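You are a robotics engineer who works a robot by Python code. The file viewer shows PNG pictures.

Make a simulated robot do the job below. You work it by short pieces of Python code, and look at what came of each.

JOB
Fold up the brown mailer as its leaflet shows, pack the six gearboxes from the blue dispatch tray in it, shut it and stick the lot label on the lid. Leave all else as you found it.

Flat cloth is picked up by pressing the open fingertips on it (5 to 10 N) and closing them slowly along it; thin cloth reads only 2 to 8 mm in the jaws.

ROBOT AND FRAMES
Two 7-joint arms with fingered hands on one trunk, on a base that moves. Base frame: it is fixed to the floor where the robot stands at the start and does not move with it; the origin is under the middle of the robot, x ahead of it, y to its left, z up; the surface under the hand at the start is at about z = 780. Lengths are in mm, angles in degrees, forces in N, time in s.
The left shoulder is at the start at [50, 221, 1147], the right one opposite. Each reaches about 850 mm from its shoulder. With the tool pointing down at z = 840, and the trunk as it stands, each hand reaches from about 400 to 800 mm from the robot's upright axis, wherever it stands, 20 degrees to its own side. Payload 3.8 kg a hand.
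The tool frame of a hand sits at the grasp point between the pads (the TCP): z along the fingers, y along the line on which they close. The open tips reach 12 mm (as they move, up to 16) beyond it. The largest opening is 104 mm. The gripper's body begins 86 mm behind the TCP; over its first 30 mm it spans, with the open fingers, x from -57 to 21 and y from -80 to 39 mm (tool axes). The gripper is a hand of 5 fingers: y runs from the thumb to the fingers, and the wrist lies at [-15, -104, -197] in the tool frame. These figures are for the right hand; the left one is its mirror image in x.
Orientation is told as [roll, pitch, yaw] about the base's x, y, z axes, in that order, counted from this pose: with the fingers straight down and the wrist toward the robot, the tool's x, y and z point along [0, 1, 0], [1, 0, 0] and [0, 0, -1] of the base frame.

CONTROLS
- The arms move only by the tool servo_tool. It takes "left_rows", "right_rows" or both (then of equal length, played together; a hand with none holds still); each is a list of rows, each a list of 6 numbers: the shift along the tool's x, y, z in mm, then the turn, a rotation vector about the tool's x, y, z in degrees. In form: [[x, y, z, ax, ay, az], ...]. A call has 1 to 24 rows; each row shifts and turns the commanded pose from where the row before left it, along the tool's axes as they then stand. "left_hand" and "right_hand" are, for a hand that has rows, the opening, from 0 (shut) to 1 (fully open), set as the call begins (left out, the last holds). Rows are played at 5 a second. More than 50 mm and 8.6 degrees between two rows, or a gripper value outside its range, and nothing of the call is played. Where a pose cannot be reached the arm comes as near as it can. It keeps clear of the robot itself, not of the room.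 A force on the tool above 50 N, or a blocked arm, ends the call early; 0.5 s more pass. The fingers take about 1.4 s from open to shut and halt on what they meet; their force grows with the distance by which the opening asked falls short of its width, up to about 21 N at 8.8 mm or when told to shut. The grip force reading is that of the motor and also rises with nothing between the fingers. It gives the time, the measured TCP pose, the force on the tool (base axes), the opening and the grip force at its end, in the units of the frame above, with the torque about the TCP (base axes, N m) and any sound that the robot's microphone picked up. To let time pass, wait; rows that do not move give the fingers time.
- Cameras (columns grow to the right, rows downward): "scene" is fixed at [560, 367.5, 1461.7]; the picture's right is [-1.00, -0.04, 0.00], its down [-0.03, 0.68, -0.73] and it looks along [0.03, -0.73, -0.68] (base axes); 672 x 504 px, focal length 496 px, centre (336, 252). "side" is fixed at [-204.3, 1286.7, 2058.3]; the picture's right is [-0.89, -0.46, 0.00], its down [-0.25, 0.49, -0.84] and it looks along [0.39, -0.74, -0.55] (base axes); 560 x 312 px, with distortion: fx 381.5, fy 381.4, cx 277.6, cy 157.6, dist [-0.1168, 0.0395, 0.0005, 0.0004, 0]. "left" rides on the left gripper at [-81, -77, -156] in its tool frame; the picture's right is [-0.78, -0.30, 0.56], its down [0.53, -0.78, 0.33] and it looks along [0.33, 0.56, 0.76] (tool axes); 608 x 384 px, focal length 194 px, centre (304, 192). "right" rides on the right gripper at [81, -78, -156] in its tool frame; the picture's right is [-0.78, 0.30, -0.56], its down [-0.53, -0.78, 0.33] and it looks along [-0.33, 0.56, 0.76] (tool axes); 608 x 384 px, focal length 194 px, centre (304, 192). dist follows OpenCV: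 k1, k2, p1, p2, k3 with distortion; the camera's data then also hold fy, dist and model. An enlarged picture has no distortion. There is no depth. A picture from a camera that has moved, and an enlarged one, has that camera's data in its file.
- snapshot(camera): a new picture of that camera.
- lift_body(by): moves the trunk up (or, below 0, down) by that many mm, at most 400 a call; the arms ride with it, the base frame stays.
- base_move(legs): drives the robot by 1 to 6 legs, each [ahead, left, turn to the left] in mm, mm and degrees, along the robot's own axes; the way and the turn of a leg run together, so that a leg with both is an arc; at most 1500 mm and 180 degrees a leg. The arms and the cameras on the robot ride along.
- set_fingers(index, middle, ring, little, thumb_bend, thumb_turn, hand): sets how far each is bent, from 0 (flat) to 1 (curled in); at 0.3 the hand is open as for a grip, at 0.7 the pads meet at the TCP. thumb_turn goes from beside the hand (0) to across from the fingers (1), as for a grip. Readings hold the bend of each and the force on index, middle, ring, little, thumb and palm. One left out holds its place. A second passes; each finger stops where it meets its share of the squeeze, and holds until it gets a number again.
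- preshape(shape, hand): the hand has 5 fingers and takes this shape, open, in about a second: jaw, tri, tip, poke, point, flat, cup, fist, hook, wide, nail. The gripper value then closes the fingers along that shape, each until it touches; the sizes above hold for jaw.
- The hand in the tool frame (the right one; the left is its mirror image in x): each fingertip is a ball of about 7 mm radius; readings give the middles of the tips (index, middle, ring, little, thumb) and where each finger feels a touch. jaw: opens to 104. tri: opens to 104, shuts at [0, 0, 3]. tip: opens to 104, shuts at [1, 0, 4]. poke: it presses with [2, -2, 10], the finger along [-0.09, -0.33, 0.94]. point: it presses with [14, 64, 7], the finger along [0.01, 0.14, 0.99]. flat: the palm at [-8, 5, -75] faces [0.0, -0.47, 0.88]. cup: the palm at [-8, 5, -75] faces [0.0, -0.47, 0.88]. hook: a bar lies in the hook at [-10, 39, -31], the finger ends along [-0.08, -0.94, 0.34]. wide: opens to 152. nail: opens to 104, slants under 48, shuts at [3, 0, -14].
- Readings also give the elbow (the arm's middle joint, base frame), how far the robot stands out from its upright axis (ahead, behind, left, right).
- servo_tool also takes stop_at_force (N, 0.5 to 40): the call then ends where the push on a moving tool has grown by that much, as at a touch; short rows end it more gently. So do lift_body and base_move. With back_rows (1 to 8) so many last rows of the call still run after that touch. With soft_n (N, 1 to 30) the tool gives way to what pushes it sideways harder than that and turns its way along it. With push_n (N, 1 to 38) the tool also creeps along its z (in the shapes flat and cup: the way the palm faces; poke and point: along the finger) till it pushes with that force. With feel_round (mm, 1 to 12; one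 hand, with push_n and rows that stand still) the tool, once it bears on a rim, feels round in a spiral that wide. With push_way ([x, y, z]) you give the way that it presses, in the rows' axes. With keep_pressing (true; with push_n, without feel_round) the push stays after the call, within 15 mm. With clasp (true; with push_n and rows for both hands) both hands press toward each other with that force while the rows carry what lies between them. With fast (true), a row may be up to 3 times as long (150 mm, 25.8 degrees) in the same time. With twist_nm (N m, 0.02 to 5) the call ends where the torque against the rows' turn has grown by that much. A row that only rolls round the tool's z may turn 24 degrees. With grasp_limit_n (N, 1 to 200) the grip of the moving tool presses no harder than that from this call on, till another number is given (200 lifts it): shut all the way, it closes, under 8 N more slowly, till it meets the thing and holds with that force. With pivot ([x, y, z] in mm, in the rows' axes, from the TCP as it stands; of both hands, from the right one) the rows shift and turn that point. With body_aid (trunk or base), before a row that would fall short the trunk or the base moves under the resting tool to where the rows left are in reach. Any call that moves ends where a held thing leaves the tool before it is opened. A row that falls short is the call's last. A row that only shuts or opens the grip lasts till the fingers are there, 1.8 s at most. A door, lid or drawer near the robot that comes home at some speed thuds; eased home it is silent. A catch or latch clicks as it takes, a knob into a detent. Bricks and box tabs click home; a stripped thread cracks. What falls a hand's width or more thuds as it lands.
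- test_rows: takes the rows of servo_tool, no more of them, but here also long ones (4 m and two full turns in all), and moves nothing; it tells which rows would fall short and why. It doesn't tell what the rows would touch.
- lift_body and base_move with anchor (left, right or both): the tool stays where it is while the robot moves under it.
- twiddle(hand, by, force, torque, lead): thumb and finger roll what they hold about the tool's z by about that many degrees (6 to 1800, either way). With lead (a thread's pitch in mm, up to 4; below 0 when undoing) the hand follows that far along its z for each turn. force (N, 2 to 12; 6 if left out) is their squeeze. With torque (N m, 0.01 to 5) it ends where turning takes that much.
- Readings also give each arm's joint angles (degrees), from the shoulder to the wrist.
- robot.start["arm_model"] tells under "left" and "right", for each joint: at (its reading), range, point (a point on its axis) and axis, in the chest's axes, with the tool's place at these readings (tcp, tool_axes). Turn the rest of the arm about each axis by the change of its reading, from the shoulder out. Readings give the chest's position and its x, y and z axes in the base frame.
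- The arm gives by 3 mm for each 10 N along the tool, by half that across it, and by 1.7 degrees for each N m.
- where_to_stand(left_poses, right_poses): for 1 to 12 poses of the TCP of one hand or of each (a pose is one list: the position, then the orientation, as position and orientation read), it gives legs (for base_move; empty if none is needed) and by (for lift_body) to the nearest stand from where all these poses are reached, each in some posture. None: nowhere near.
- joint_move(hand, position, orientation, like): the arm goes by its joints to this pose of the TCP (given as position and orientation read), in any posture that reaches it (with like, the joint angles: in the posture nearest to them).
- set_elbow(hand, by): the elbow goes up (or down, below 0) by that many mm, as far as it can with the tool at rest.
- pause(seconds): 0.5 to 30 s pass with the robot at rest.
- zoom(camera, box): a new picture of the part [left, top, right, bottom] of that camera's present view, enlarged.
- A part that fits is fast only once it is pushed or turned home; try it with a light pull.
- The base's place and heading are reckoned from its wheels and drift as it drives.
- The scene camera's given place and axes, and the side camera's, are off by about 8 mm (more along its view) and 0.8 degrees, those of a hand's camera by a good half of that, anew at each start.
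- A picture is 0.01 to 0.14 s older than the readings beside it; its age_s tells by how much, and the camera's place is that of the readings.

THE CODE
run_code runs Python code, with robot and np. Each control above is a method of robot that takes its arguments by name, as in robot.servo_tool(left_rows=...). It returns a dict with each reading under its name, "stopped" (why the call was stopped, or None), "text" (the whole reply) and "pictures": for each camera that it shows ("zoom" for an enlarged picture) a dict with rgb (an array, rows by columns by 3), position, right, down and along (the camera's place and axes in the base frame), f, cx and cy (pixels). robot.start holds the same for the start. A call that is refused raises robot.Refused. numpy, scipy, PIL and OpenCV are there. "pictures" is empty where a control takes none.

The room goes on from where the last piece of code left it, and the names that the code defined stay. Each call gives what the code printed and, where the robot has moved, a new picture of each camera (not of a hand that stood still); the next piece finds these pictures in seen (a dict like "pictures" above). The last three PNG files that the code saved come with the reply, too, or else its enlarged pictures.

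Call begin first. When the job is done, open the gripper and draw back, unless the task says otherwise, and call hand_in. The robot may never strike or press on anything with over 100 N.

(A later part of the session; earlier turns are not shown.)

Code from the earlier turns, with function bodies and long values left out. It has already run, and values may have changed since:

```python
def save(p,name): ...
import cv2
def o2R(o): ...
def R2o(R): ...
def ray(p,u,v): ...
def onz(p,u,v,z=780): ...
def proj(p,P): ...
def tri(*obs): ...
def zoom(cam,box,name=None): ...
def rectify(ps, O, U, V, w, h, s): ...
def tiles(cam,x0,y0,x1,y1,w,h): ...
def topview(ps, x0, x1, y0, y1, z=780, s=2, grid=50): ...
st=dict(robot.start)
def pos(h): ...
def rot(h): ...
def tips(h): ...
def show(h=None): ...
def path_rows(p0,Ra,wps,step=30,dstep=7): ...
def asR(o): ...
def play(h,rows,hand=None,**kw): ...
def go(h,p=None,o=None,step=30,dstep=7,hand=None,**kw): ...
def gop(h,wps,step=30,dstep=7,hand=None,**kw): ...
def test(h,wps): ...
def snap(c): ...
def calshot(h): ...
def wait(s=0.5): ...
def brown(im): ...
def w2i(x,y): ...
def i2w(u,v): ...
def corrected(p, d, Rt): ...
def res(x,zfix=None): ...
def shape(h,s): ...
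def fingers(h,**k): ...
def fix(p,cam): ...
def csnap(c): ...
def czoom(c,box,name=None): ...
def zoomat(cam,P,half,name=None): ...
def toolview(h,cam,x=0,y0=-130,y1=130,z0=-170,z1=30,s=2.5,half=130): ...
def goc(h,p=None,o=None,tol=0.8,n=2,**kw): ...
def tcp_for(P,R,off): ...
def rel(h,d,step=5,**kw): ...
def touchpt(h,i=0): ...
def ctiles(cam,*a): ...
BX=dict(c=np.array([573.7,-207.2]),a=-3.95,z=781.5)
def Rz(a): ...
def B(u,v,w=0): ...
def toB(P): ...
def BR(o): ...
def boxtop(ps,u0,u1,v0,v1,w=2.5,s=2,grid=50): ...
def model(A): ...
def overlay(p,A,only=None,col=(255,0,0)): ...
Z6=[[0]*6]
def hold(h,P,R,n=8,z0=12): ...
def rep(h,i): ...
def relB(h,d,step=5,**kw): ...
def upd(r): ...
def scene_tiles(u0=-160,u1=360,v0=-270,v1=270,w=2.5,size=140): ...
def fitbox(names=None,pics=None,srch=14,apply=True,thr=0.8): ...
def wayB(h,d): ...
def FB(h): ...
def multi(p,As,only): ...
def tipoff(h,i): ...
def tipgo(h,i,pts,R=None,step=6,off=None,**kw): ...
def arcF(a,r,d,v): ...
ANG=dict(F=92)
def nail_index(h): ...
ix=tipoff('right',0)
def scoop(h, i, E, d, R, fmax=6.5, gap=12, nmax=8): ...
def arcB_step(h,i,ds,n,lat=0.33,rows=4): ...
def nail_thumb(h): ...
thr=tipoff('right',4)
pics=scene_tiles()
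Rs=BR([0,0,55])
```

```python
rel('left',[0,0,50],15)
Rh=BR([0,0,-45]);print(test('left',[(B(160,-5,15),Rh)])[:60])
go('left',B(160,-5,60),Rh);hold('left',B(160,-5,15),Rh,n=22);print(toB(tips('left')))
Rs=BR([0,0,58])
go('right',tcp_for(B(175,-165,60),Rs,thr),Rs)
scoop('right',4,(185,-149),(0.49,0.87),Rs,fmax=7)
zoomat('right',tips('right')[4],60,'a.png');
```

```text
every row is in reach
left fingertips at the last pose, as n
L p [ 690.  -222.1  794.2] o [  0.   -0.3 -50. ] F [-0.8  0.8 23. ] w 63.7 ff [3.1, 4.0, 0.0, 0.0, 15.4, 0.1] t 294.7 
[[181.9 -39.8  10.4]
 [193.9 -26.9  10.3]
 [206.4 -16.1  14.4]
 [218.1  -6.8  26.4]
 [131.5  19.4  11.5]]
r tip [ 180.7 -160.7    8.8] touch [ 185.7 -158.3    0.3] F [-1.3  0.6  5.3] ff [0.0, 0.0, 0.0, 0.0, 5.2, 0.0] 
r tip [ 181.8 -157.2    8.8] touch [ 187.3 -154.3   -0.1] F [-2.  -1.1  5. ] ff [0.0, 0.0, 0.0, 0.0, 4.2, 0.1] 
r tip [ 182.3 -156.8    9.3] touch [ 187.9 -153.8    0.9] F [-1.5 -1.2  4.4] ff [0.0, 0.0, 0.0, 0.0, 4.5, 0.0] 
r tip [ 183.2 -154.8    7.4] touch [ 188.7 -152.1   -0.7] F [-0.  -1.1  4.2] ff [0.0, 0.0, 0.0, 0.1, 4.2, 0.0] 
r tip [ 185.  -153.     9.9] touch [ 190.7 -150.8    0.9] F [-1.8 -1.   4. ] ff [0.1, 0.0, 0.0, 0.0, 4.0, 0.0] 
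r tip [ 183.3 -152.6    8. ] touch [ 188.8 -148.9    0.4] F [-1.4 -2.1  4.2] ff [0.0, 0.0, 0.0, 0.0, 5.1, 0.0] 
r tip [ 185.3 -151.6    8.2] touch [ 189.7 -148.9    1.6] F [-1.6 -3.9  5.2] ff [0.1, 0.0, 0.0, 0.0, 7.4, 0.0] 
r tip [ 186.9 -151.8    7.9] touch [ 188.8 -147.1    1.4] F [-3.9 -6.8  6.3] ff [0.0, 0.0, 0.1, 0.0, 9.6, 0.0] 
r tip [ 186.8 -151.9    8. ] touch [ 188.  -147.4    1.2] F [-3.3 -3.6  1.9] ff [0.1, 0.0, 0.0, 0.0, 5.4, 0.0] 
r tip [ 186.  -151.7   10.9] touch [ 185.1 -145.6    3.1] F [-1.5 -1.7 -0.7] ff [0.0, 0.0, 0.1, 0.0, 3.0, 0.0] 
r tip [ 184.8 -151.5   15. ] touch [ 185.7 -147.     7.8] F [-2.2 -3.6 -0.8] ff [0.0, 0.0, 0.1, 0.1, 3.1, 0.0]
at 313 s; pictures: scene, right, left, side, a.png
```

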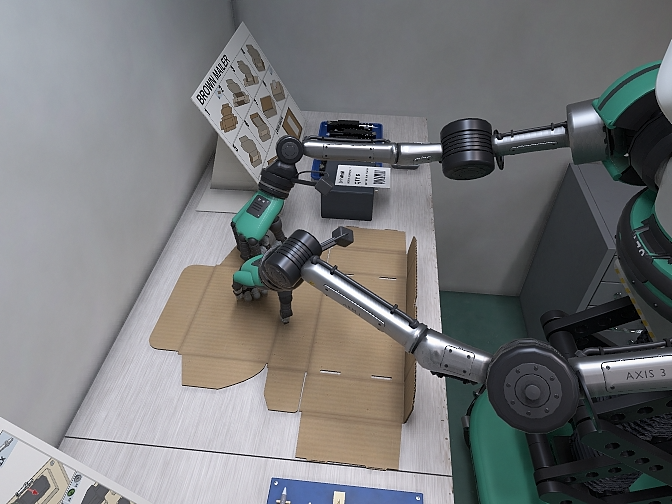

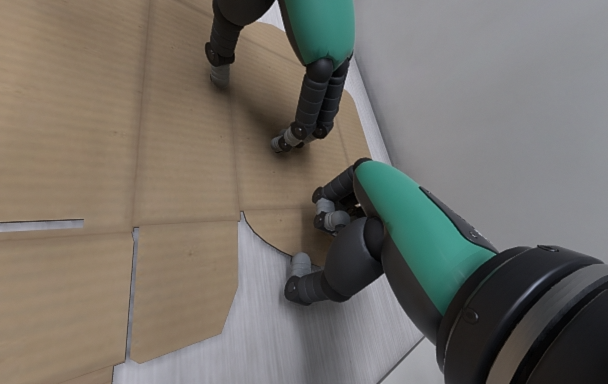

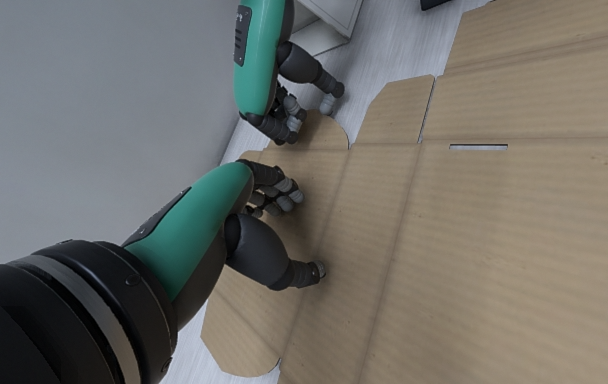

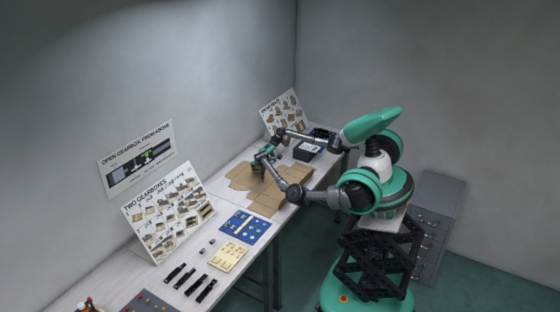

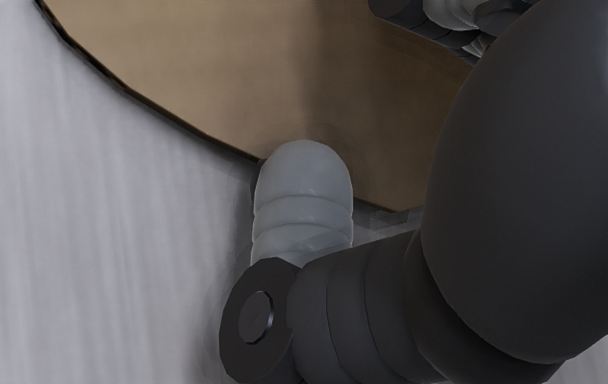

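```python
def arc_step(h,i,H,e,ds,n,lat=(0,0,0),rows=4):
    # H: box point on the hinge; e: horizontal unit vector from the hinge toward the flat flap
    tp=touchpt(h,i)
    if tp is None: print('lost');return None
    e=np.array([e[0],e[1],0.]);zz=np.array([0,0,1.]);t=toB(tp)-np.array(H,float)
    a=np.arctan2(t[2],t@e);r=np.hypot(t[2],t@e);F=FB(h)
    print('ang %.0f r %.1f Ft %.1f'%(np.degrees(a),r,-(F@(-e*np.sin(a)+zz*np.cos(a)))),toB(tp),st[h+'_finger forces'])
    m=a+ds/r/2
    relB(h,ds*(-e*np.sin(m)+zz*np.cos(m)),ds/rows+.01,push_n=n,push_way=wayB(h,-e*np.cos(m)-zz*np.sin(m)+np.array(lat,float)))
    return np.degrees(a+ds/r)
for k in range(8):
    a=arc_step('right',4,(0,-104,1.5),(0,-1),5,4,lat=(0.45,0,0),rows=3)
    if a is None or a>52: break
rep('right',4)
relB('right',[-14,-24,0],5);relB('right',[0,0,40],10)
p=zoomat('left',B(200,-130,10),70)
save(multi(p,[{'Wr':a} for a in(10,20,30)],['Wr']),'a.png')
```

```text
ang 8 r 43.5 Ft 1.3 [ 185.7 -147.     7.8] [0.0, 0.0, 0.1, 0.1, 3.1, 0.0]
lost
r tip [ 186.5 -147.8   22.2] touch None F [-0.2  2.1  0.3] ff [0.1, 0.0, 0.1, 0.0, 0.0, 0.1]
at 317 s; pictures: scene, right, side, a.png
```

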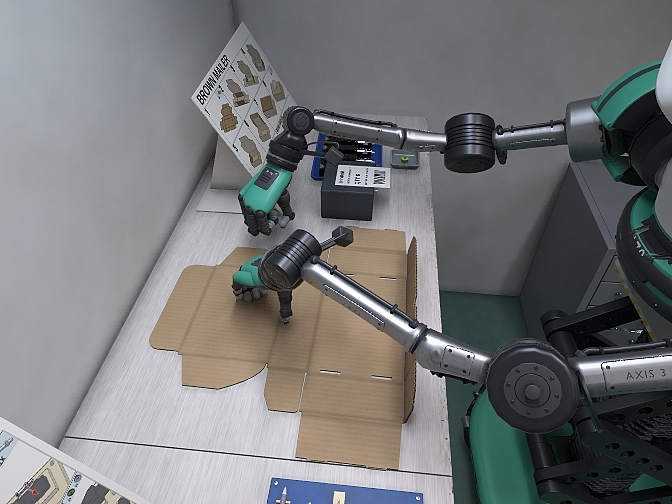

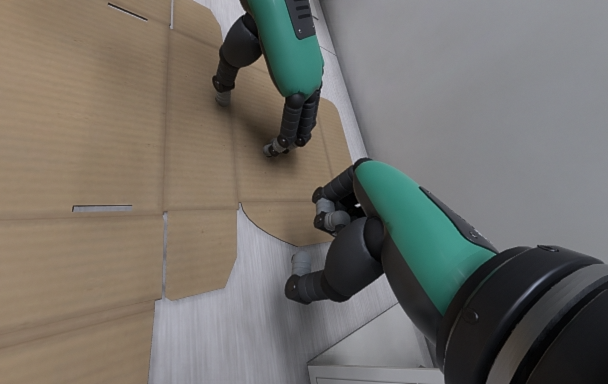

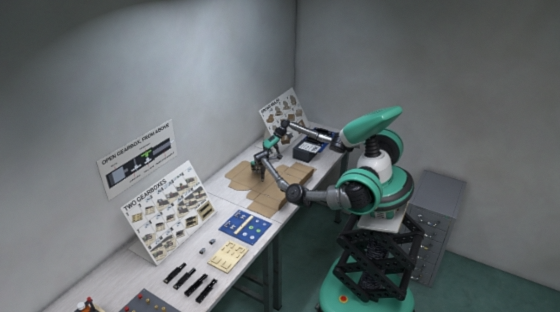

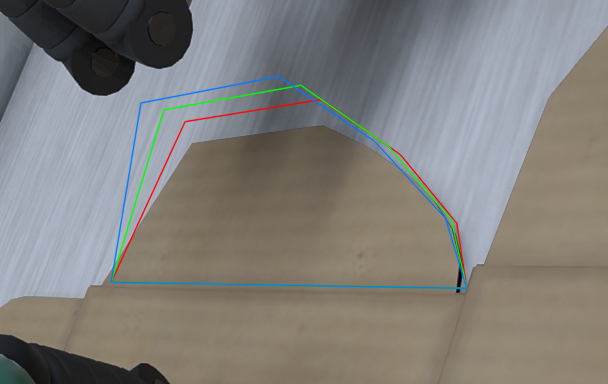

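```python
def scoop(h,i,E,d,R,fmax=8,gap=11,nmax=9,dn_n=7,lift=((2,8),(4,8),(4,7)),quiet=False):
    d=np.array([d[0],d[1],0.]);d/=np.linalg.norm(d);E=np.array([E[0],E[1],0.]);off=tipoff(h,i)
    goc(h,tcp_for(B(*(E-gap*d+[0,0,18])),R,off),R)
    relB(h,[0,0,-14],1,stop_at_force=1.5)
    dn=wayB(h,[0,0,-1])
    def pr():
        t=touchpt(h,i);q=toB(tips(h)[i])
        print('  adv %.1f z %.1f'%((q-E)@d,q[2]),'touch',None if t is None else np.array([(toB(t)-E)@d,toB(t)[2]]),'Fd %.1f Fz %.1f ff %.1f'%(-FB(h)@d,FB(h)[2],st[h+'_finger forces'][i]))
    play(h,Z6*4,push_n=dn_n,push_way=dn);pr()
    for k in range(nmax):
        relB(h,2*d,1,push_n=dn_n,push_way=dn);pr()
        if -FB(h)@d>fmax: break
    for z,n in lift:
        relB(h,[0,0,z],1,push_n=n,push_way=wayB(h,d));pr()
fitbox(['il1','il2','ir1','ir2','wl','wr','tl','tr','ebl','ebr','s3','s4','s1','s2'])
for y in (85,78,70):
    Rs=BR([0,0,y]);t=test('right',[(tcp_for(B(195,-158,8),Rs,thr),Rs)]);print(y,t[:90])
    if t.startswith('every'): break
scoop('right',4,(194,-154),(0.47,0.88),Rs,fmax=10)
zoomat('right',tips('right')[4],60,'a.png');
```

```text
fit [ 531.6 -199.5   -5.1] {'il1': 0.2, 'il2': 0.3, 'ir2': 0.1, 'wl': 0.1, 'wr': 0.4, 'tl': 0.4, 'tr': 0.3, 'ebl': 0.1, 's4': 0.8, 's1': 0.2, 's2': 0.1}
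85 right hand would fall short: row 1 (row 1: the arm is stretched; short by 24.0 mm and 11.0
78 right hand would fall short: row 1 (row 1: the arm is stretched; short by 20.0 mm and 6.0 
70 right hand would fall short: row 1 (row 1: the arm is stretched; short by 10.0 mm and 2.0 
  adv -11.4 z 7.4 touch [-6.5 -0.3] Fd 1.3 Fz 5.5 ff 8.2
  adv -11.1 z 7.5 touch [-6.3 -1.2] Fd 1.6 Fz 7.7 ff 7.6
  adv -9.2 z 8.3 touch [-4.1  0.6] Fd 2.9 Fz 7.0 ff 7.4
  adv -8.6 z 7.6 touch [-2.7 -1.1] Fd 2.7 Fz 8.5 ff 7.5
  adv -6.9 z 8.9 touch [-0.6  1. ] Fd 2.0 Fz 7.1 ff 7.4
  adv -4.9 z 9.2 touch [0.7 0.7] Fd 1.7 Fz 8.0 ff 7.5
  adv -2.3 z 8.2 touch [3.2 0.1] Fd 2.8 Fz 8.1 ff 8.0
  adv -3.9 z 7.8 touch [2.6 1. ] Fd 4.3 Fz 7.7 ff 9.7
  adv -2.1 z 9.6 touch [2.8 2.3] Fd 6.0 Fz 9.3 ff 11.9
  adv -2.7 z 7.8 touch [2.  0.8] Fd 7.9 Fz 6.0 ff 13.2
  adv -1.6 z 8.3 touch [ 3.3 -0.1] Fd 7.0 Fz 4.1 ff 11.6
  adv -2.6 z 8.6 touch [2.5 1.6] Fd 5.1 Fz -0.2 ff 9.4
  adv -2.6 z 12.6 touch [2.9 5.1] Fd 7.1 Fz -0.6 ff 9.0
at 336 s; pictures: scene, right, side, a.png
```

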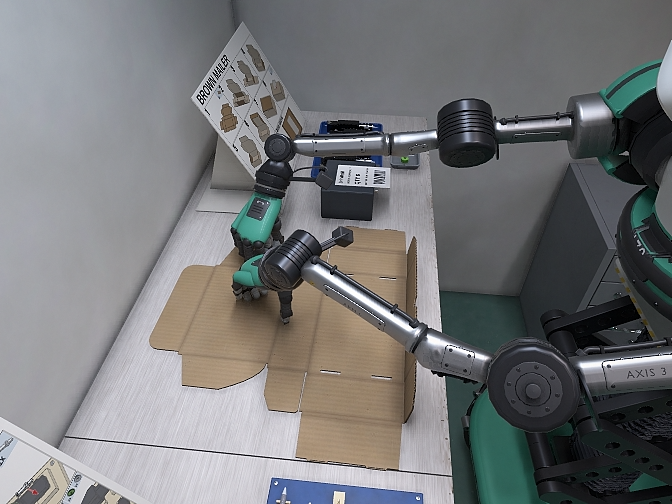

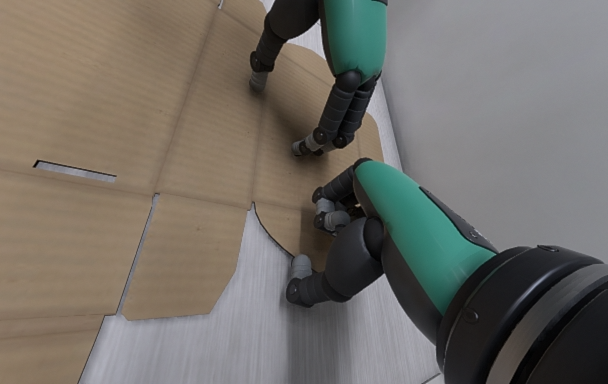

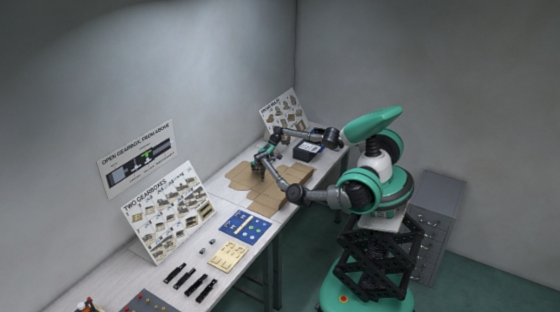

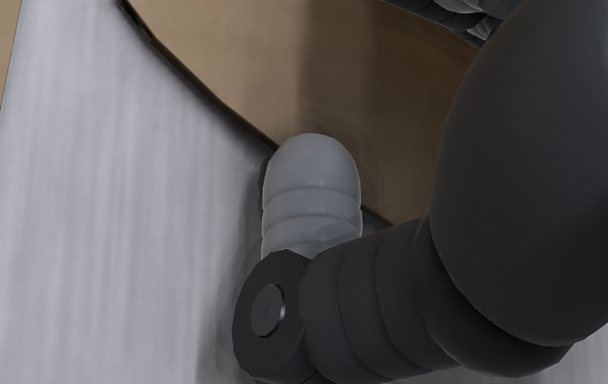

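```python
for k in range(10):
    a=arc_step('right',4,(0,-104,1.5),(0,-1),5,6.5 if k<4 else 4,lat=(0.45,0,0),rows=4)
    if a is None or a>54: break
rep('right',4)
relB('right',[-14,-24,0],5);relB('right',[0,0,40],10)
p=zoomat('left',B(200,-130,10),70)
save(multi(p,[{'Wr':a} for a in(10,20,30)],['Wr']),'a.png')
```

```text
ang 5 r 44.1 Ft 1.3 [ 188.9 -148.     5.1] [0.1, 0.0, 0.0, 0.0, 9.0, 0.0]
ang 9 r 43.7 Ft 1.2 [ 190.4 -147.2    8.5] [0.1, 0.0, 0.0, 0.0, 7.9, 0.0]
ang 18 r 45.5 Ft 3.3 [ 189.3 -147.2   15.9] [0.0, 0.1, 0.1, 0.0, 7.1, 0.0]
ang 25 r 43.1 Ft 2.5 [ 187.7 -143.1   19.5] [0.0, 0.1, 0.1, 0.1, 7.1, 0.0]
ang 31 r 43.0 Ft 3.8 [ 187.3 -141.    23.4] [0.0, 0.0, 0.0, 0.1, 6.6, 0.0]
ang 39 r 43.3 Ft 2.7 [ 186.7 -137.7   28.8] [0.0, 0.0, 0.1, 0.0, 4.6, 0.0]
ang 45 r 43.1 Ft 1.9 [ 185.7 -134.7   31.8] [0.1, 0.0, 0.0, 0.0, 4.4, 0.1]
ang 56 r 43.0 Ft 2.9 [ 186.2 -128.1   37.1] [0.0, 0.1, 0.0, 0.1, 4.1, 0.0]
r tip [ 185.1 -128.8   46.5] touch [ 185.1 -122.8   39.3] F [-0.6 -3.4  2. ] ff [0.0, 0.0, 0.0, 0.1, 4.2, 0.1]
at 349 s; pictures: scene, right, side, a.png
```

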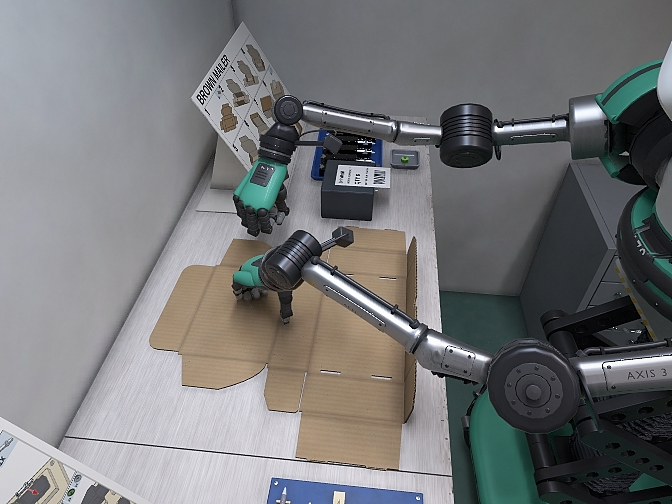

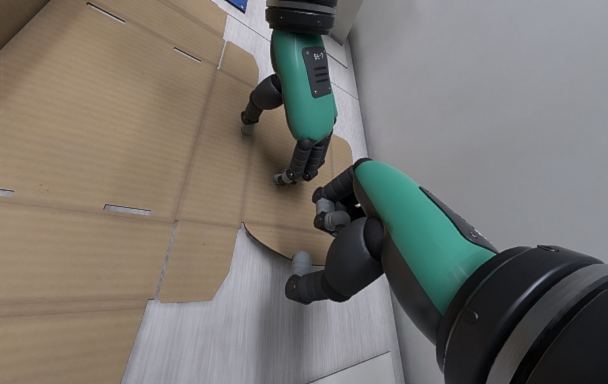

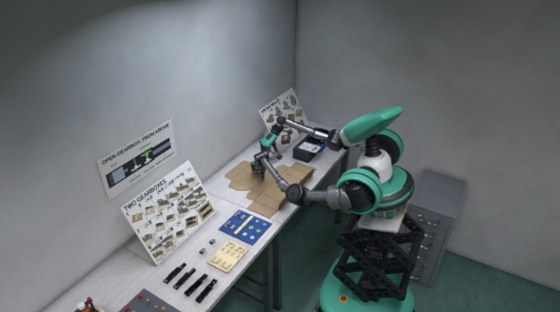

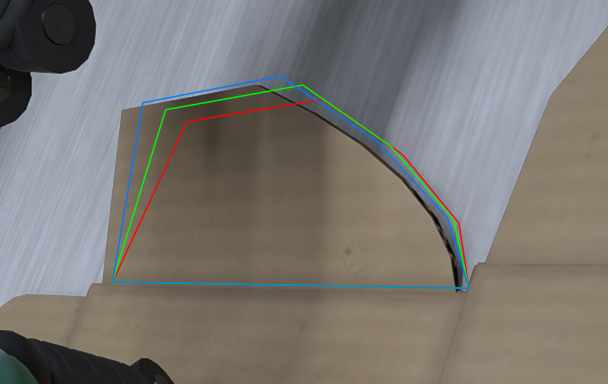

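```python
ANG['Wr']=33
rel('left',[0,0,70],15)
Rh=BR([0,0,-60]);go('left',B(-12,0,85),Rh);play('left',Z6,hand=0.8)
hold('left',B(-12,0,15),Rh,n=22);print(toB(tips('left')))
go('right',B(170,-150,150),BR([0,0,20]))
shape('right','nail');play('right',Z6*2,hand=0.44)
fingers('right',middle=0,ring=0,little=0,thumb_turn=0.4,thumb_bend=0.1);print(st['right_fingertips'],st['right_bend'])
fingers('right',thumb_turn=0.3,thumb_bend=0.0);print(st['right_fingertips'],st['right_bend'])
fitbox(['il1','il2','ir1','ir2','wl','tl','tr','ebl','ebr','s3','s4','s1','s2'])
zoomat('scene',pos('right')+[0,0,30],80,'a.png');
```

```text
L p [ 520.5 -197.9  793.5] o [  0.7  -0.8 -65. ] F [ 0.1  1.7 22.8] w 82.1 ff [0.1, 14.4, 0.0, 0.1, 8.1, 0.0] t 360.6 
[[  8.2 -43.7   9.8]
 [ 22.7 -35.2  10.7]
 [ 36.8 -27.7  14.2]
 [ 48.2 -18.5  29.2]
 [-36.4  43.6   9.5]]
[[3.6, 32.0, -13.9], [-10.4, 3.6, -25.4], [-27.0, 0.9, -31.9], [-37.7, -1.6, -41.8], [12.9, -61.5, -3.0]] [0.59, 0.8, 0.81, 0.83, 0.15, 0.99]
[[1.3, 30.5, -13.8], [-11.2, 39.2, -6.2], [-28.3, 35.1, -11.9], [-42.2, 27.6, -25.8], [39.1, -78.8, -14.3]] [0.61, 0.49, 0.53, 0.61, 0.0, 0.75]
fit [ 531.6 -199.5   -5.1] {'il1': 0.2, 'il2': 0.2, 'ir1': 0.2, 'ir2': 0.2, 'wl': 0.2, 'tl': 0.1, 'tr': 0.1, 'ebl': 0.1, 'ebr': 0.1, 's1': 0.1, 's2': 0.1}
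at 368 s; pictures: scene, right, left, side, a.png
```

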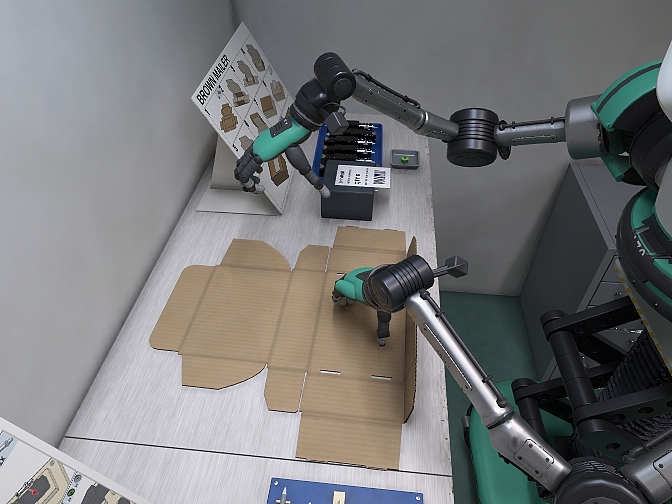

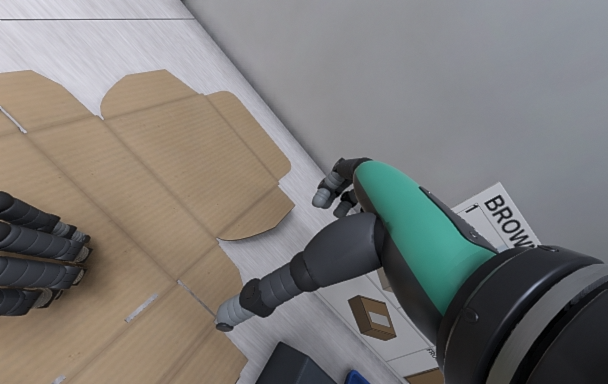

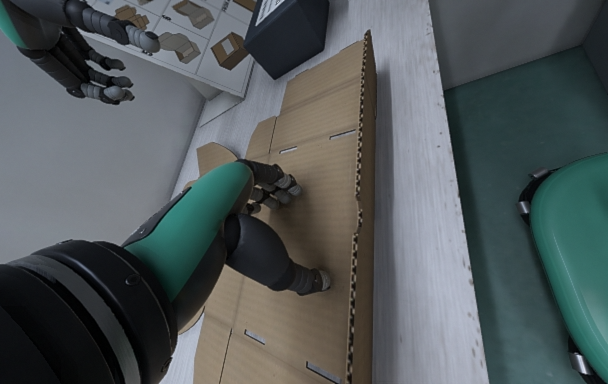

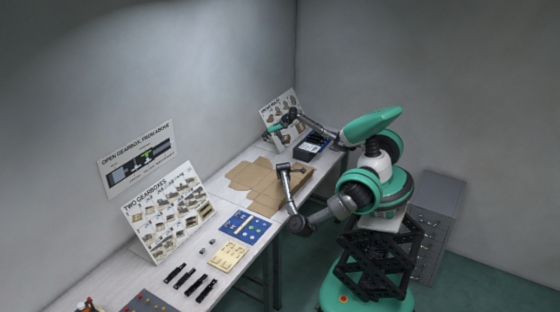

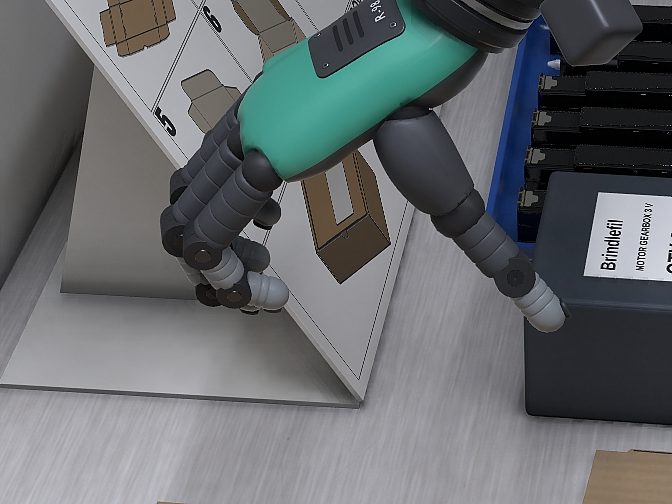

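```python
for k in range(3):
    wait(1.5);print(st['right_fingertips'],st['right_bend'])
zoomat('scene',pos('right')+[0,0,30],80,'a.png');
```

```text
[[0.6, 29.9, -14.3], [-9.6, 78.9, -7.4], [-31.0, 69.9, -12.0], [-48.0, 55.9, -26.2], [80.7, -69.9, -40.5]] [0.61, 0.19, 0.23, 0.32, 0.0, 0.44]
[[0.6, 29.9, -14.3], [-10.9, 97.4, -12.9], [-30.8, 86.6, -16.0], [-52.0, 72.1, -33.3], [91.3, -63.8, -51.7]] [0.61, 0.07, 0.1, 0.09, 0.01, 0.29]
[[0.6, 29.9, -14.3], [-9.3, 105.6, -18.8], [-31.2, 98.4, -23.6], [-53.8, 76.7, -36.8], [91.3, -63.8, -51.7]] [0.61, 0.0, 0.0, 0.0, 0.01, 0.29]
at 373 s; pictures: scene, right, left, side, a.png
```

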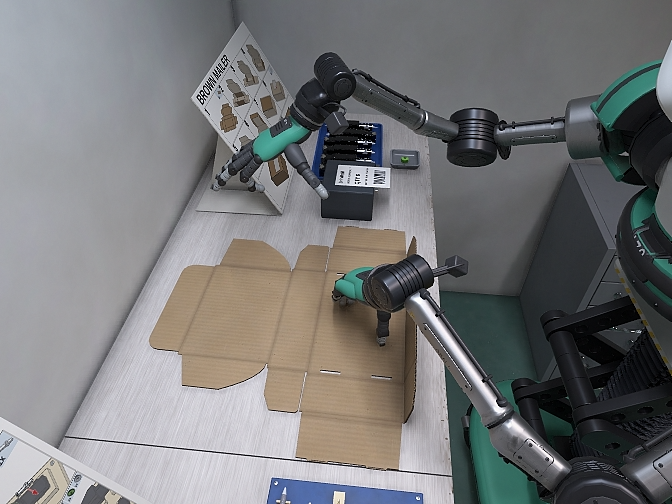

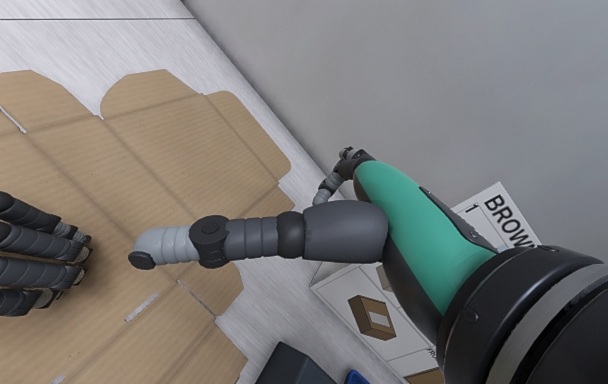

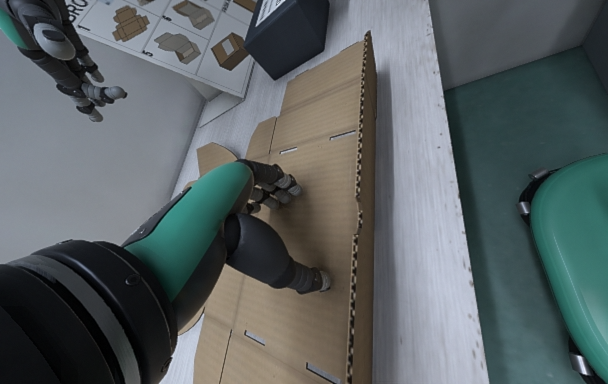

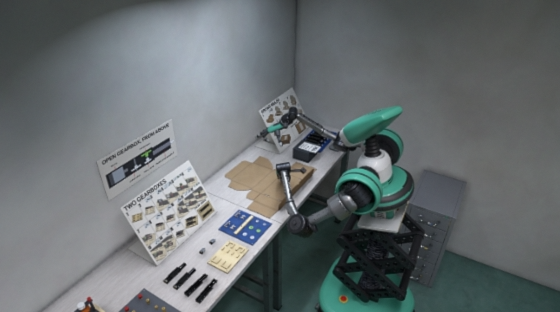

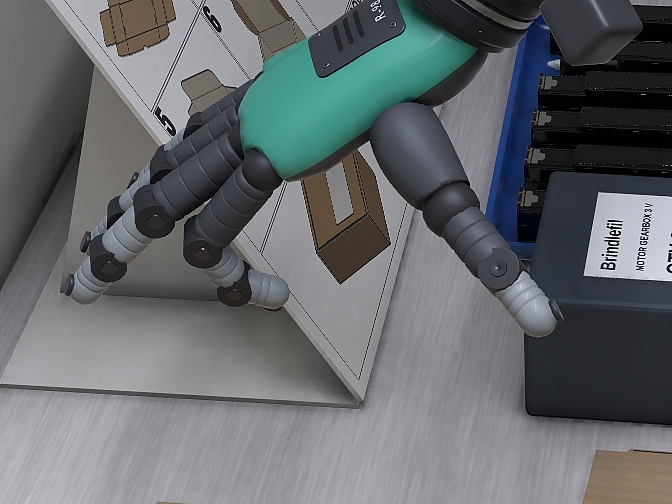

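```python
ix=tipoff('right',0);Rs=BR([0,-5,0])
print(test('right',[(tcp_for(B(295,-138,10),Rs,ix),Rs)])[:60])
tipgo('right',0,[(285,-138,90)],Rs,25,ix)
goc('right',tcp_for(B(293,-139,25),Rs,ix),Rs);goc('right',tcp_for(B(290,-139,11),Rs,ix),Rs);rep('right',0)
tipgo('right',0,[(275,-139,10.5)],Rs,3,ix);rep('right',0)
tipgo('right',0,[(262,-137,10.5)],Rs,3,ix);rep('right',0)
def arcB(a,r,v): a=np.radians(a);return (77.2+r*np.cos(a),v,1.5+r*np.sin(a))
tipgo('right',0,[(263,-128,13),arcB(6,187,-123),arcB(10,188,-122)],Rs,3,ix);rep('right',0)
zoomat('right',tips('right')[0],70,'a.png');zoomat('scene',tips('right')[0],70,'b.png');
```

```text
every row is in reach
right fingertips at the last pose, as 
r tip [ 290.1 -139.2   10.5] touch None F [ 0.4  0.3 -0.5] ff [0.0, 0.0, 0.1, 0.0, 0.1, 0.0] 
r tip [ 273.8 -138.4   10.3] touch None F [0.2 0.  0.3] ff [0.1, 0.0, 0.1, 0.1, 0.0, 0.0] 
r tip [ 264.3 -137.8   10.9] touch [ 273.2 -135.2   20.9] F [ 0.2 -0.6 -0.2] ff [1.1, 0.0, 0.0, 0.0, 0.0, 0.1] 
r tip [ 263.4 -122.6   32.5] touch [ 273.1 -117.9   40.3] F [-0.8 -3.2  0. ] ff [2.6, 0.0, 0.0, 0.1, 0.0, 0.1]
at 385 s; pictures: scene, right, side, a.png, b.png
```

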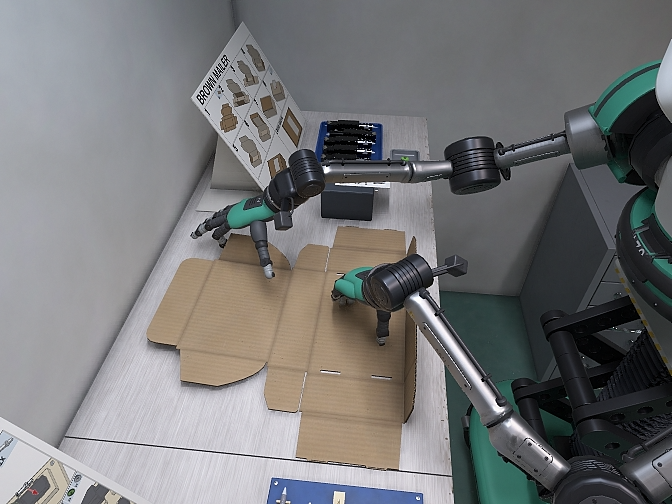

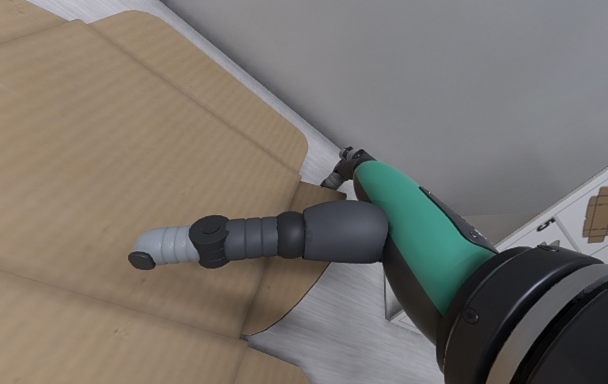

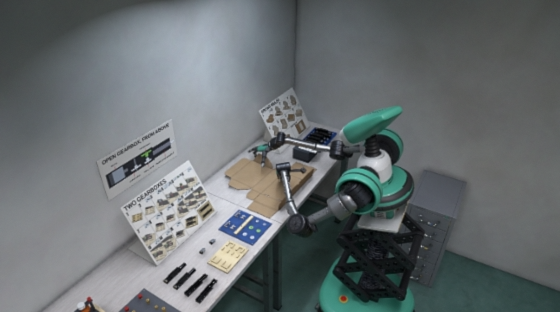

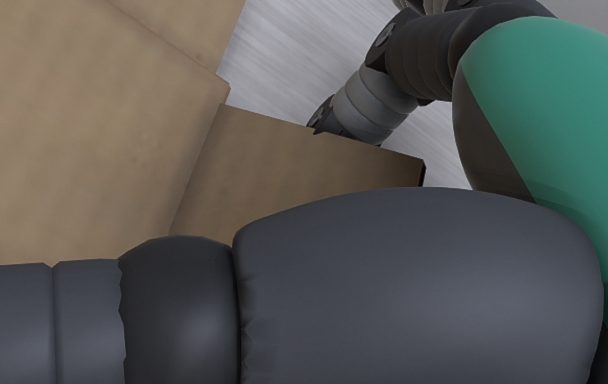

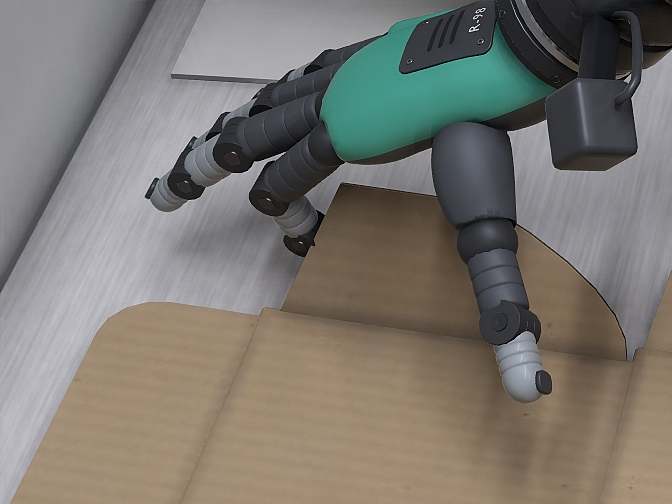

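```python
Rs=BR([0,0,0])
for seg in ([14,20],[25,30,35,40],[45,50,55,60],[65,70,75]):
    tipgo('right',0,[arcB(a,188,-126) for a in seg],Rs,7,ix);rep('right',0)
    if touchpt('right',0) is None: break
print(st['right_joint angles'],st['left_force'])
p=zoomat('scene',B(120,60,100),130)
save(multi(p,[{'B':a,'L':10} for a in(60,70)],['B','L','EBl','T','Wl']),'a.png')
```

```text
r tip [ 251.5 -126.6   65.6] touch [ 257.8 -122.2   73.2] F [ 0.5 -1.2 -0.6] ff [1.5, 0.0, 0.1, 0.1, 0.0, 0.1] 
r tip [ 223.5 -125.5  123.2] touch [ 222.9 -121.2  125.1] F [ 1.8 -1.7 -1.2] ff [1.6, 0.0, 0.0, 0.0, 0.1, 0.0] 
r tip [ 175.9 -123.4  163.8] touch [ 173.6 -118.4  164.9] F [ 0.2 -1.3 -1.3] ff [1.9, 0.1, 0.1, 0.1, 0.0, 0.0] 
r tip [ 126.1 -125.7  183.1] touch [ 123.8 -120.3  182.9] F [ 1.3 -1.3  0.2] ff [1.8, 0.0, 0.0, 0.1, 0.0, 0.1] 
[70.2, 24.5, -32.5, 100.0, 29.2, -104.4, 37.9] [-0.2, -0.8, 21.6]
at 395 s; pictures: scene, right, side, a.png
```

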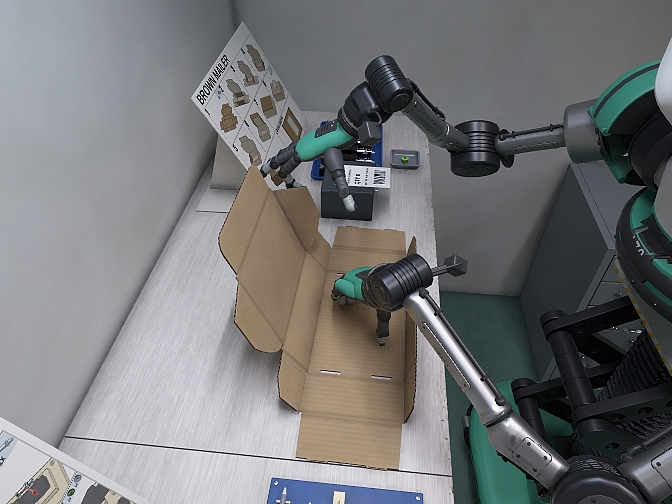

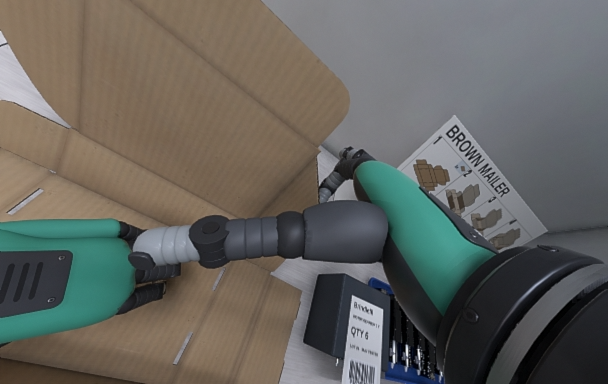

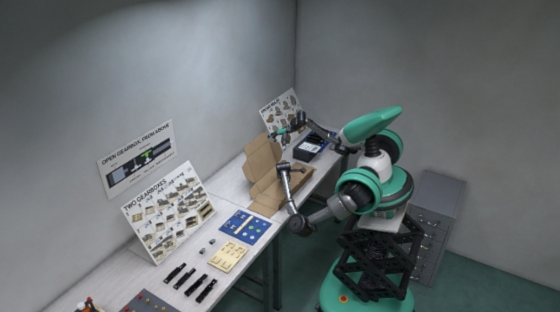

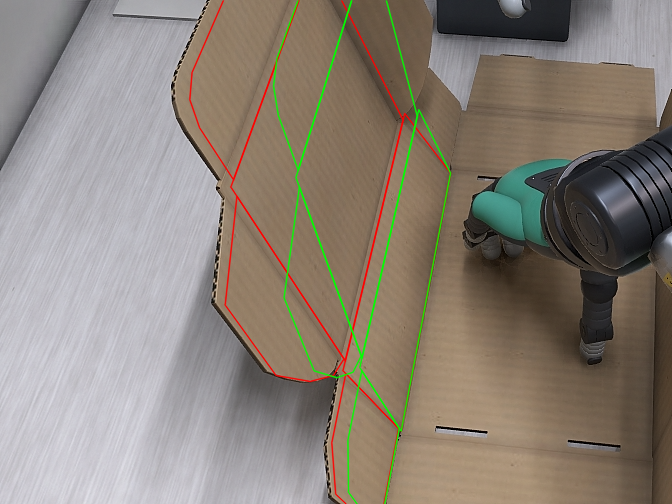

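```python
wp=[(arcB(a,188,-126),BR([0,-p_,y_])) for a,p_,y_ in((82,3,2),(90,6,4),(98,9,6),(106,12,8))]
print(test('right',[(tcp_for(B(*q),R_,ix),R_) for q,R_ in wp])[:150])
tipgo('right',0,wp[:2],None,7,ix);rep('right',0)
tipgo('right',0,wp[2:],None,7,ix);rep('right',0);print(st['right_joint angles'])
p=zoomat('scene',B(80,60,120),130)
a=multi(p,[{'B':a,'L':12} for a in(80,90)],['B','L','EBl','T','Wl'])
tipgo('right',0,[(arcB(a_,188,-126),BR([0,-p_,y_])) for a_,p_,y_ in((95,9,6),(82,3,2),(70,0,0),(60,0,0),(52,0,0))],None,10,ix);rep('right',0)
wait(1)
p=zoomat('scene',B(120,60,100),130)
save(np.hstack([a,multi(p,[{'B':a,'L':0} for a in(45,55)],['B','L','EBl','T','Wl'])]),'a.png')
```

```text
every row is in reach
right fingertips at the last pose, as now bent (base frame): [[547.0, -327.0, 963.0], [619.0, -334.0, 983.0], [611.0, -356.0, 98
r tip [  77.6 -126.4  190.3] touch [  75.6 -121.4  189.4] F [ 2.1 -1.  -1.4] ff [1.4, 0.0, 0.0, 0.0, 0.0, 0.0] 
r tip [  26.  -126.9  182.1] touch None F [ 0.1 -0.5  0.1] ff [0.0, 0.0, 0.1, 0.0, 0.0, 0.0] 
[53.3, 36.5, -28.0, 131.3, 28.7, -100.5, 41.9]
r tip [ 192.6 -123.   147.1] touch None F [-0.9  0.1  0.6] ff [0.0, 0.0, 0.0, 0.0, 0.0, 0.0]
at 405 s; pictures: scene, right, side, a.png
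```

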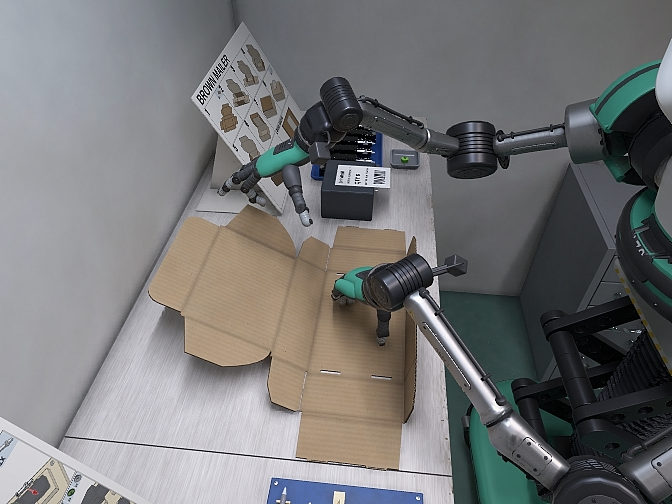

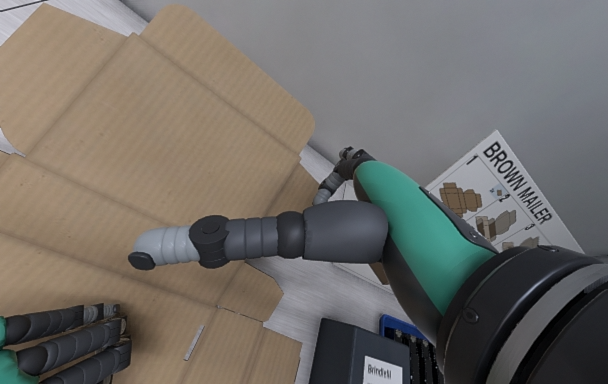

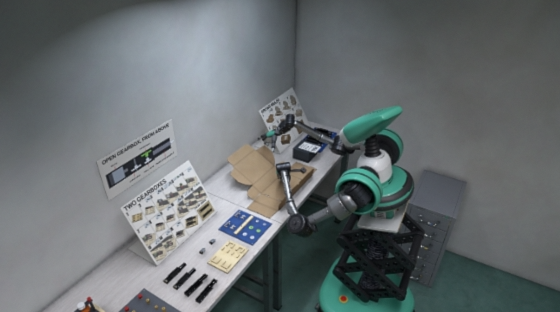

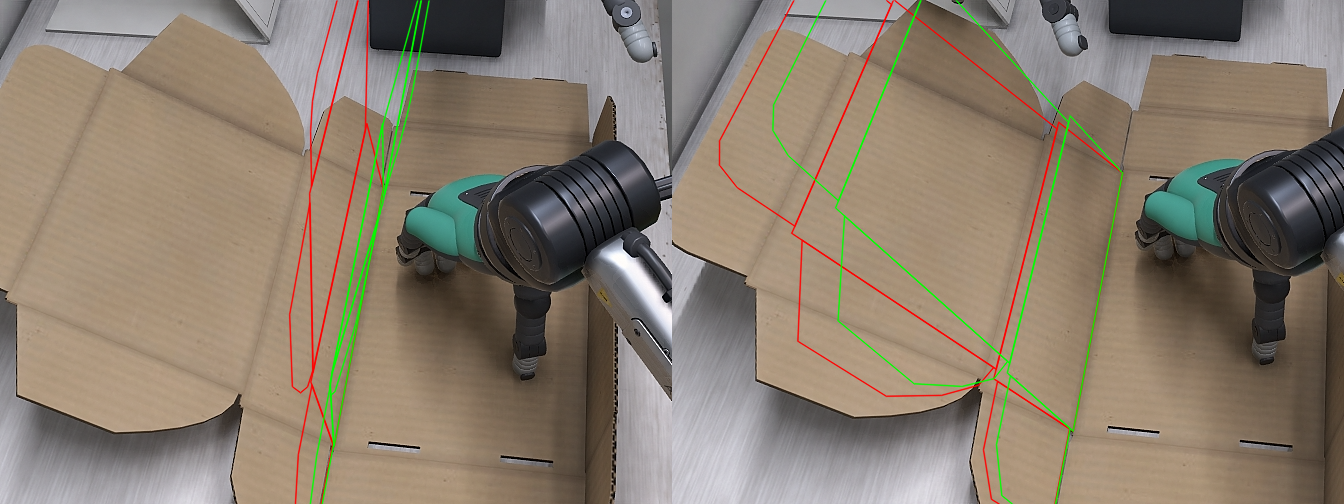

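```python
from scipy.optimize import minimize
def cls(p):
    f=cv2.GaussianBlur(p['rgb'],(3,3),0).astype(np.float32);s=f.sum(2)+20
    br=(f[...,0]-f[...,2])/s;gr=(f[...,1]-f[...,0])/s
    card=(br>0.055)&(gr<0.0)&(gr>-0.08)&(s>110)
    bg=(br<0.02)&(br>-0.07)&(abs(gr)<0.035)&(s>330)
    return card,bg
def silh(p,A):
    m=np.zeros(p['rgb'].shape[:2],np.uint8)
    for n,P in model(A).items():
        if ((P-p['position'])@p['along']).min()<5: continue
        nn=np.cross(P[1]-P[0],P[2]-P[0]);nn/=np.linalg.norm(nn)
        q=np.vstack([proj(p,P+1.5*nn),proj(p,P-1.5*nn)])
        hull=cv2.convexHull(np.round((np.clip(q,-5000,5000)-0.5)*16).astype(np.int32))
        cv2.fillConvexPoly(m,hull,255,cv2.LINE_AA,4)
    return m
def fitang(keys,pics=None,pose=False,step=8,apply=True,name='a.png',only=None):
    pics=pics or [zoomat('scene',B(60,0,60),170)]
    C=[cls(p) for p in pics];save0=(BX['c'].copy(),BX['a'])
    def setx(x):
        A=dict(ANG);A.update(zip(keys,x))
        if pose: BX['c']=save0[0]+x[len(keys):len(keys)+2];BX['a']=save0[1]+x[-1]/3
        return A
    def cost(x):
        A=setx(x);c=0
        for p,(card,bg) in zip(pics,C):
            m=silh(p,A);c+=(255-m[card].astype(int)).sum()+m[bg].astype(int).sum()
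        return c/255
    x=np.array([ANG.get(k,0) for k in keys]+([0,0,0] if pose else []),float);best=cost(x);s=step
    dirs=list(np.eye(len(x)))
    for i in range(len(keys)-1):
        d=np.zeros(len(x));d[i]=1;d[i+1]=-1.4;dirs.append(d)
    while s>0.2:
        imp=False
        for d in dirs:
            for sg in(1,-1):
                while True:
                    c=cost(x+sg*s*d)
                    if c<best: best=c;x=x+sg*s*d;imp=True
                    else: break
        if not imp: s/=2
    A=setx(x);print('fitang',{k:round(float(A[k]),1) for k in keys},BX['c'],round(BX['a'],2),'cost',int(best))
    if name: save(np.hstack([overlay(p,A,only)[:384 if len(pics)>1 and any(q['rgb'].shape[0]==384 for q in pics) else None] for p in pics]),name)
    if apply: ANG.update(A)
    else: BX['c'],BX['a']=save0
    return A
ANG.update(B=35,L=-5)
fitang(['B','L','T','Wl','Wr','F']);
```

```text
fitang {'B': 30.2, 'L': -3.4, 'T': 2.8, 'Wl': 4.0, 'Wr': 63.8, 'F': 81.8} [ 531.6 -199.5] -5.07 cost 3977
at 405 s; pictures: a.png
```

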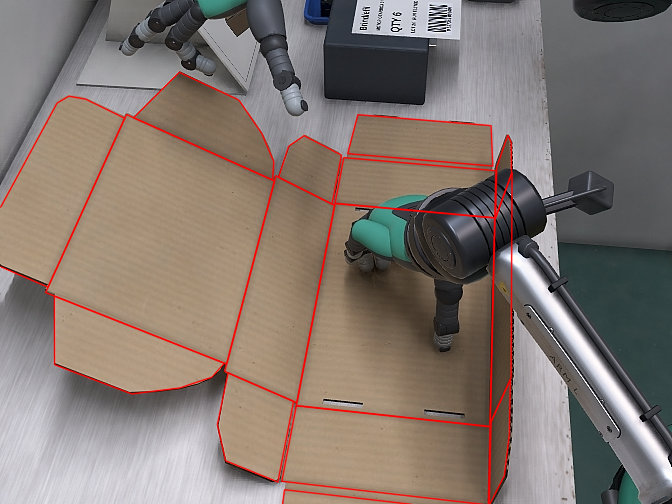

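```python
go('right',B(120,-170,200),BR([0,0,30]))
shape('right','point');wait(1);pt=tipoff('right',0);print(st['right_fingertips'])
rel('left',[0,0,15],10);Rh=BR([0,0,-70]);play('left',Z6,hand=0.6)
goc('left',B(28,25,28),Rh,n=1);rel('left',[0,0,-18],2,stop_at_force=2);play('left',Z6*5,push_n=22,keep_pressing=True);print(toB(tips('left')))
Rp=BR([0,0,40])
print(test('right',[(tcp_for(B(-105,-55,130),Rp,pt),Rp),(tcp_for(B(-100,-55,50),Rp,pt),Rp),(tcp_for(B(-35,-55,42),Rp,pt),Rp)])[:100])
tipgo('right',0,[(-105,-55,140)],Rp,25,pt);tipgo('right',0,[(-102,-55,54)],Rp,15,pt);rep('right',0)
for seg in ([85,95,105,115],[125,132],[138,142]):
    tipgo('right',0,[arcF(a,54,9,-55) for a in seg],Rp,4,pt);rep('right',0)
for s in(1,2,4,8,15):
    wait(s);print(st['time_s'],st['right_finger forces'][0],FB('right'),toB(tips('right')[0]))
ANG['F']=135
p=zoomat('scene',B(-70,150,30),70)
save(multi(p,[{'F':a} for a in(130,140,150)],['F','EFl']),'a.png')
```

```text
[[14.1, 62.9, -0.6], [-9.5, -6.7, -59.0], [-25.8, -10.2, -63.1], [-35.7, -10.3, -66.4], [18.6, 30.9, -27.3]]
[[ 37.9 -17.3  10.6]
 [ 52.1 -10.4  10.5]
 [ 67.9  -6.8  15. ]
 [ 82.5  -2.4  26.8]
 [ 14.7  57.2  12. ]]
right hand would fall short: row 1, 2 (row 1: joint 4 at its end (1 is at the shoulder); short by 19
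  gop right err 17.7 None
  gop right err 78.8 None
r tip [-88.1 -57.2 131.4] touch None F [-0.3 -0.3  0.3] ff [0.0, 0.0, 0.0, 0.0, 0.0, 0.0] 
  gop right err 53.0 None
r tip [-70.2 -55.  106. ] touch None F [ 0.5  0.2 -0.5] ff [0.1, 0.0, 0.0, 0.0, 0.0, 0.0] 
r tip [-47.2 -55.8  49.1] touch None F [ 0.8 -0.3 -0.3] ff [0.0, 0.0, 0.1, 0.0, 0.1, 0.1] 
  gop right err 5.5 None
r tip [-41.9 -55.7  48. ] touch None F [-1.3 -0.1  7.9] ff [0.0, 0.1, 0.0, 0.1, 7.8, 0.1] 
428.4 0.0 [-0.7  0.7  8.9] [-42.1 -54.9  48.5]
430.4 0.0 [-1.1  2.1  9.7] [-40.8 -53.7  47.7]
434.4 0.1 [-1.3  2.2  9.4] [-41.6 -54.9  48. ]
442.4 0.0 [-1.   1.8  9.4] [-41.7 -55.1  47.7]
457.4 0.1 [-1.1  1.5  9.4] [-41.6 -55.3  47.7]
at 457 s; pictures: scene, right, left, side, a.png
```

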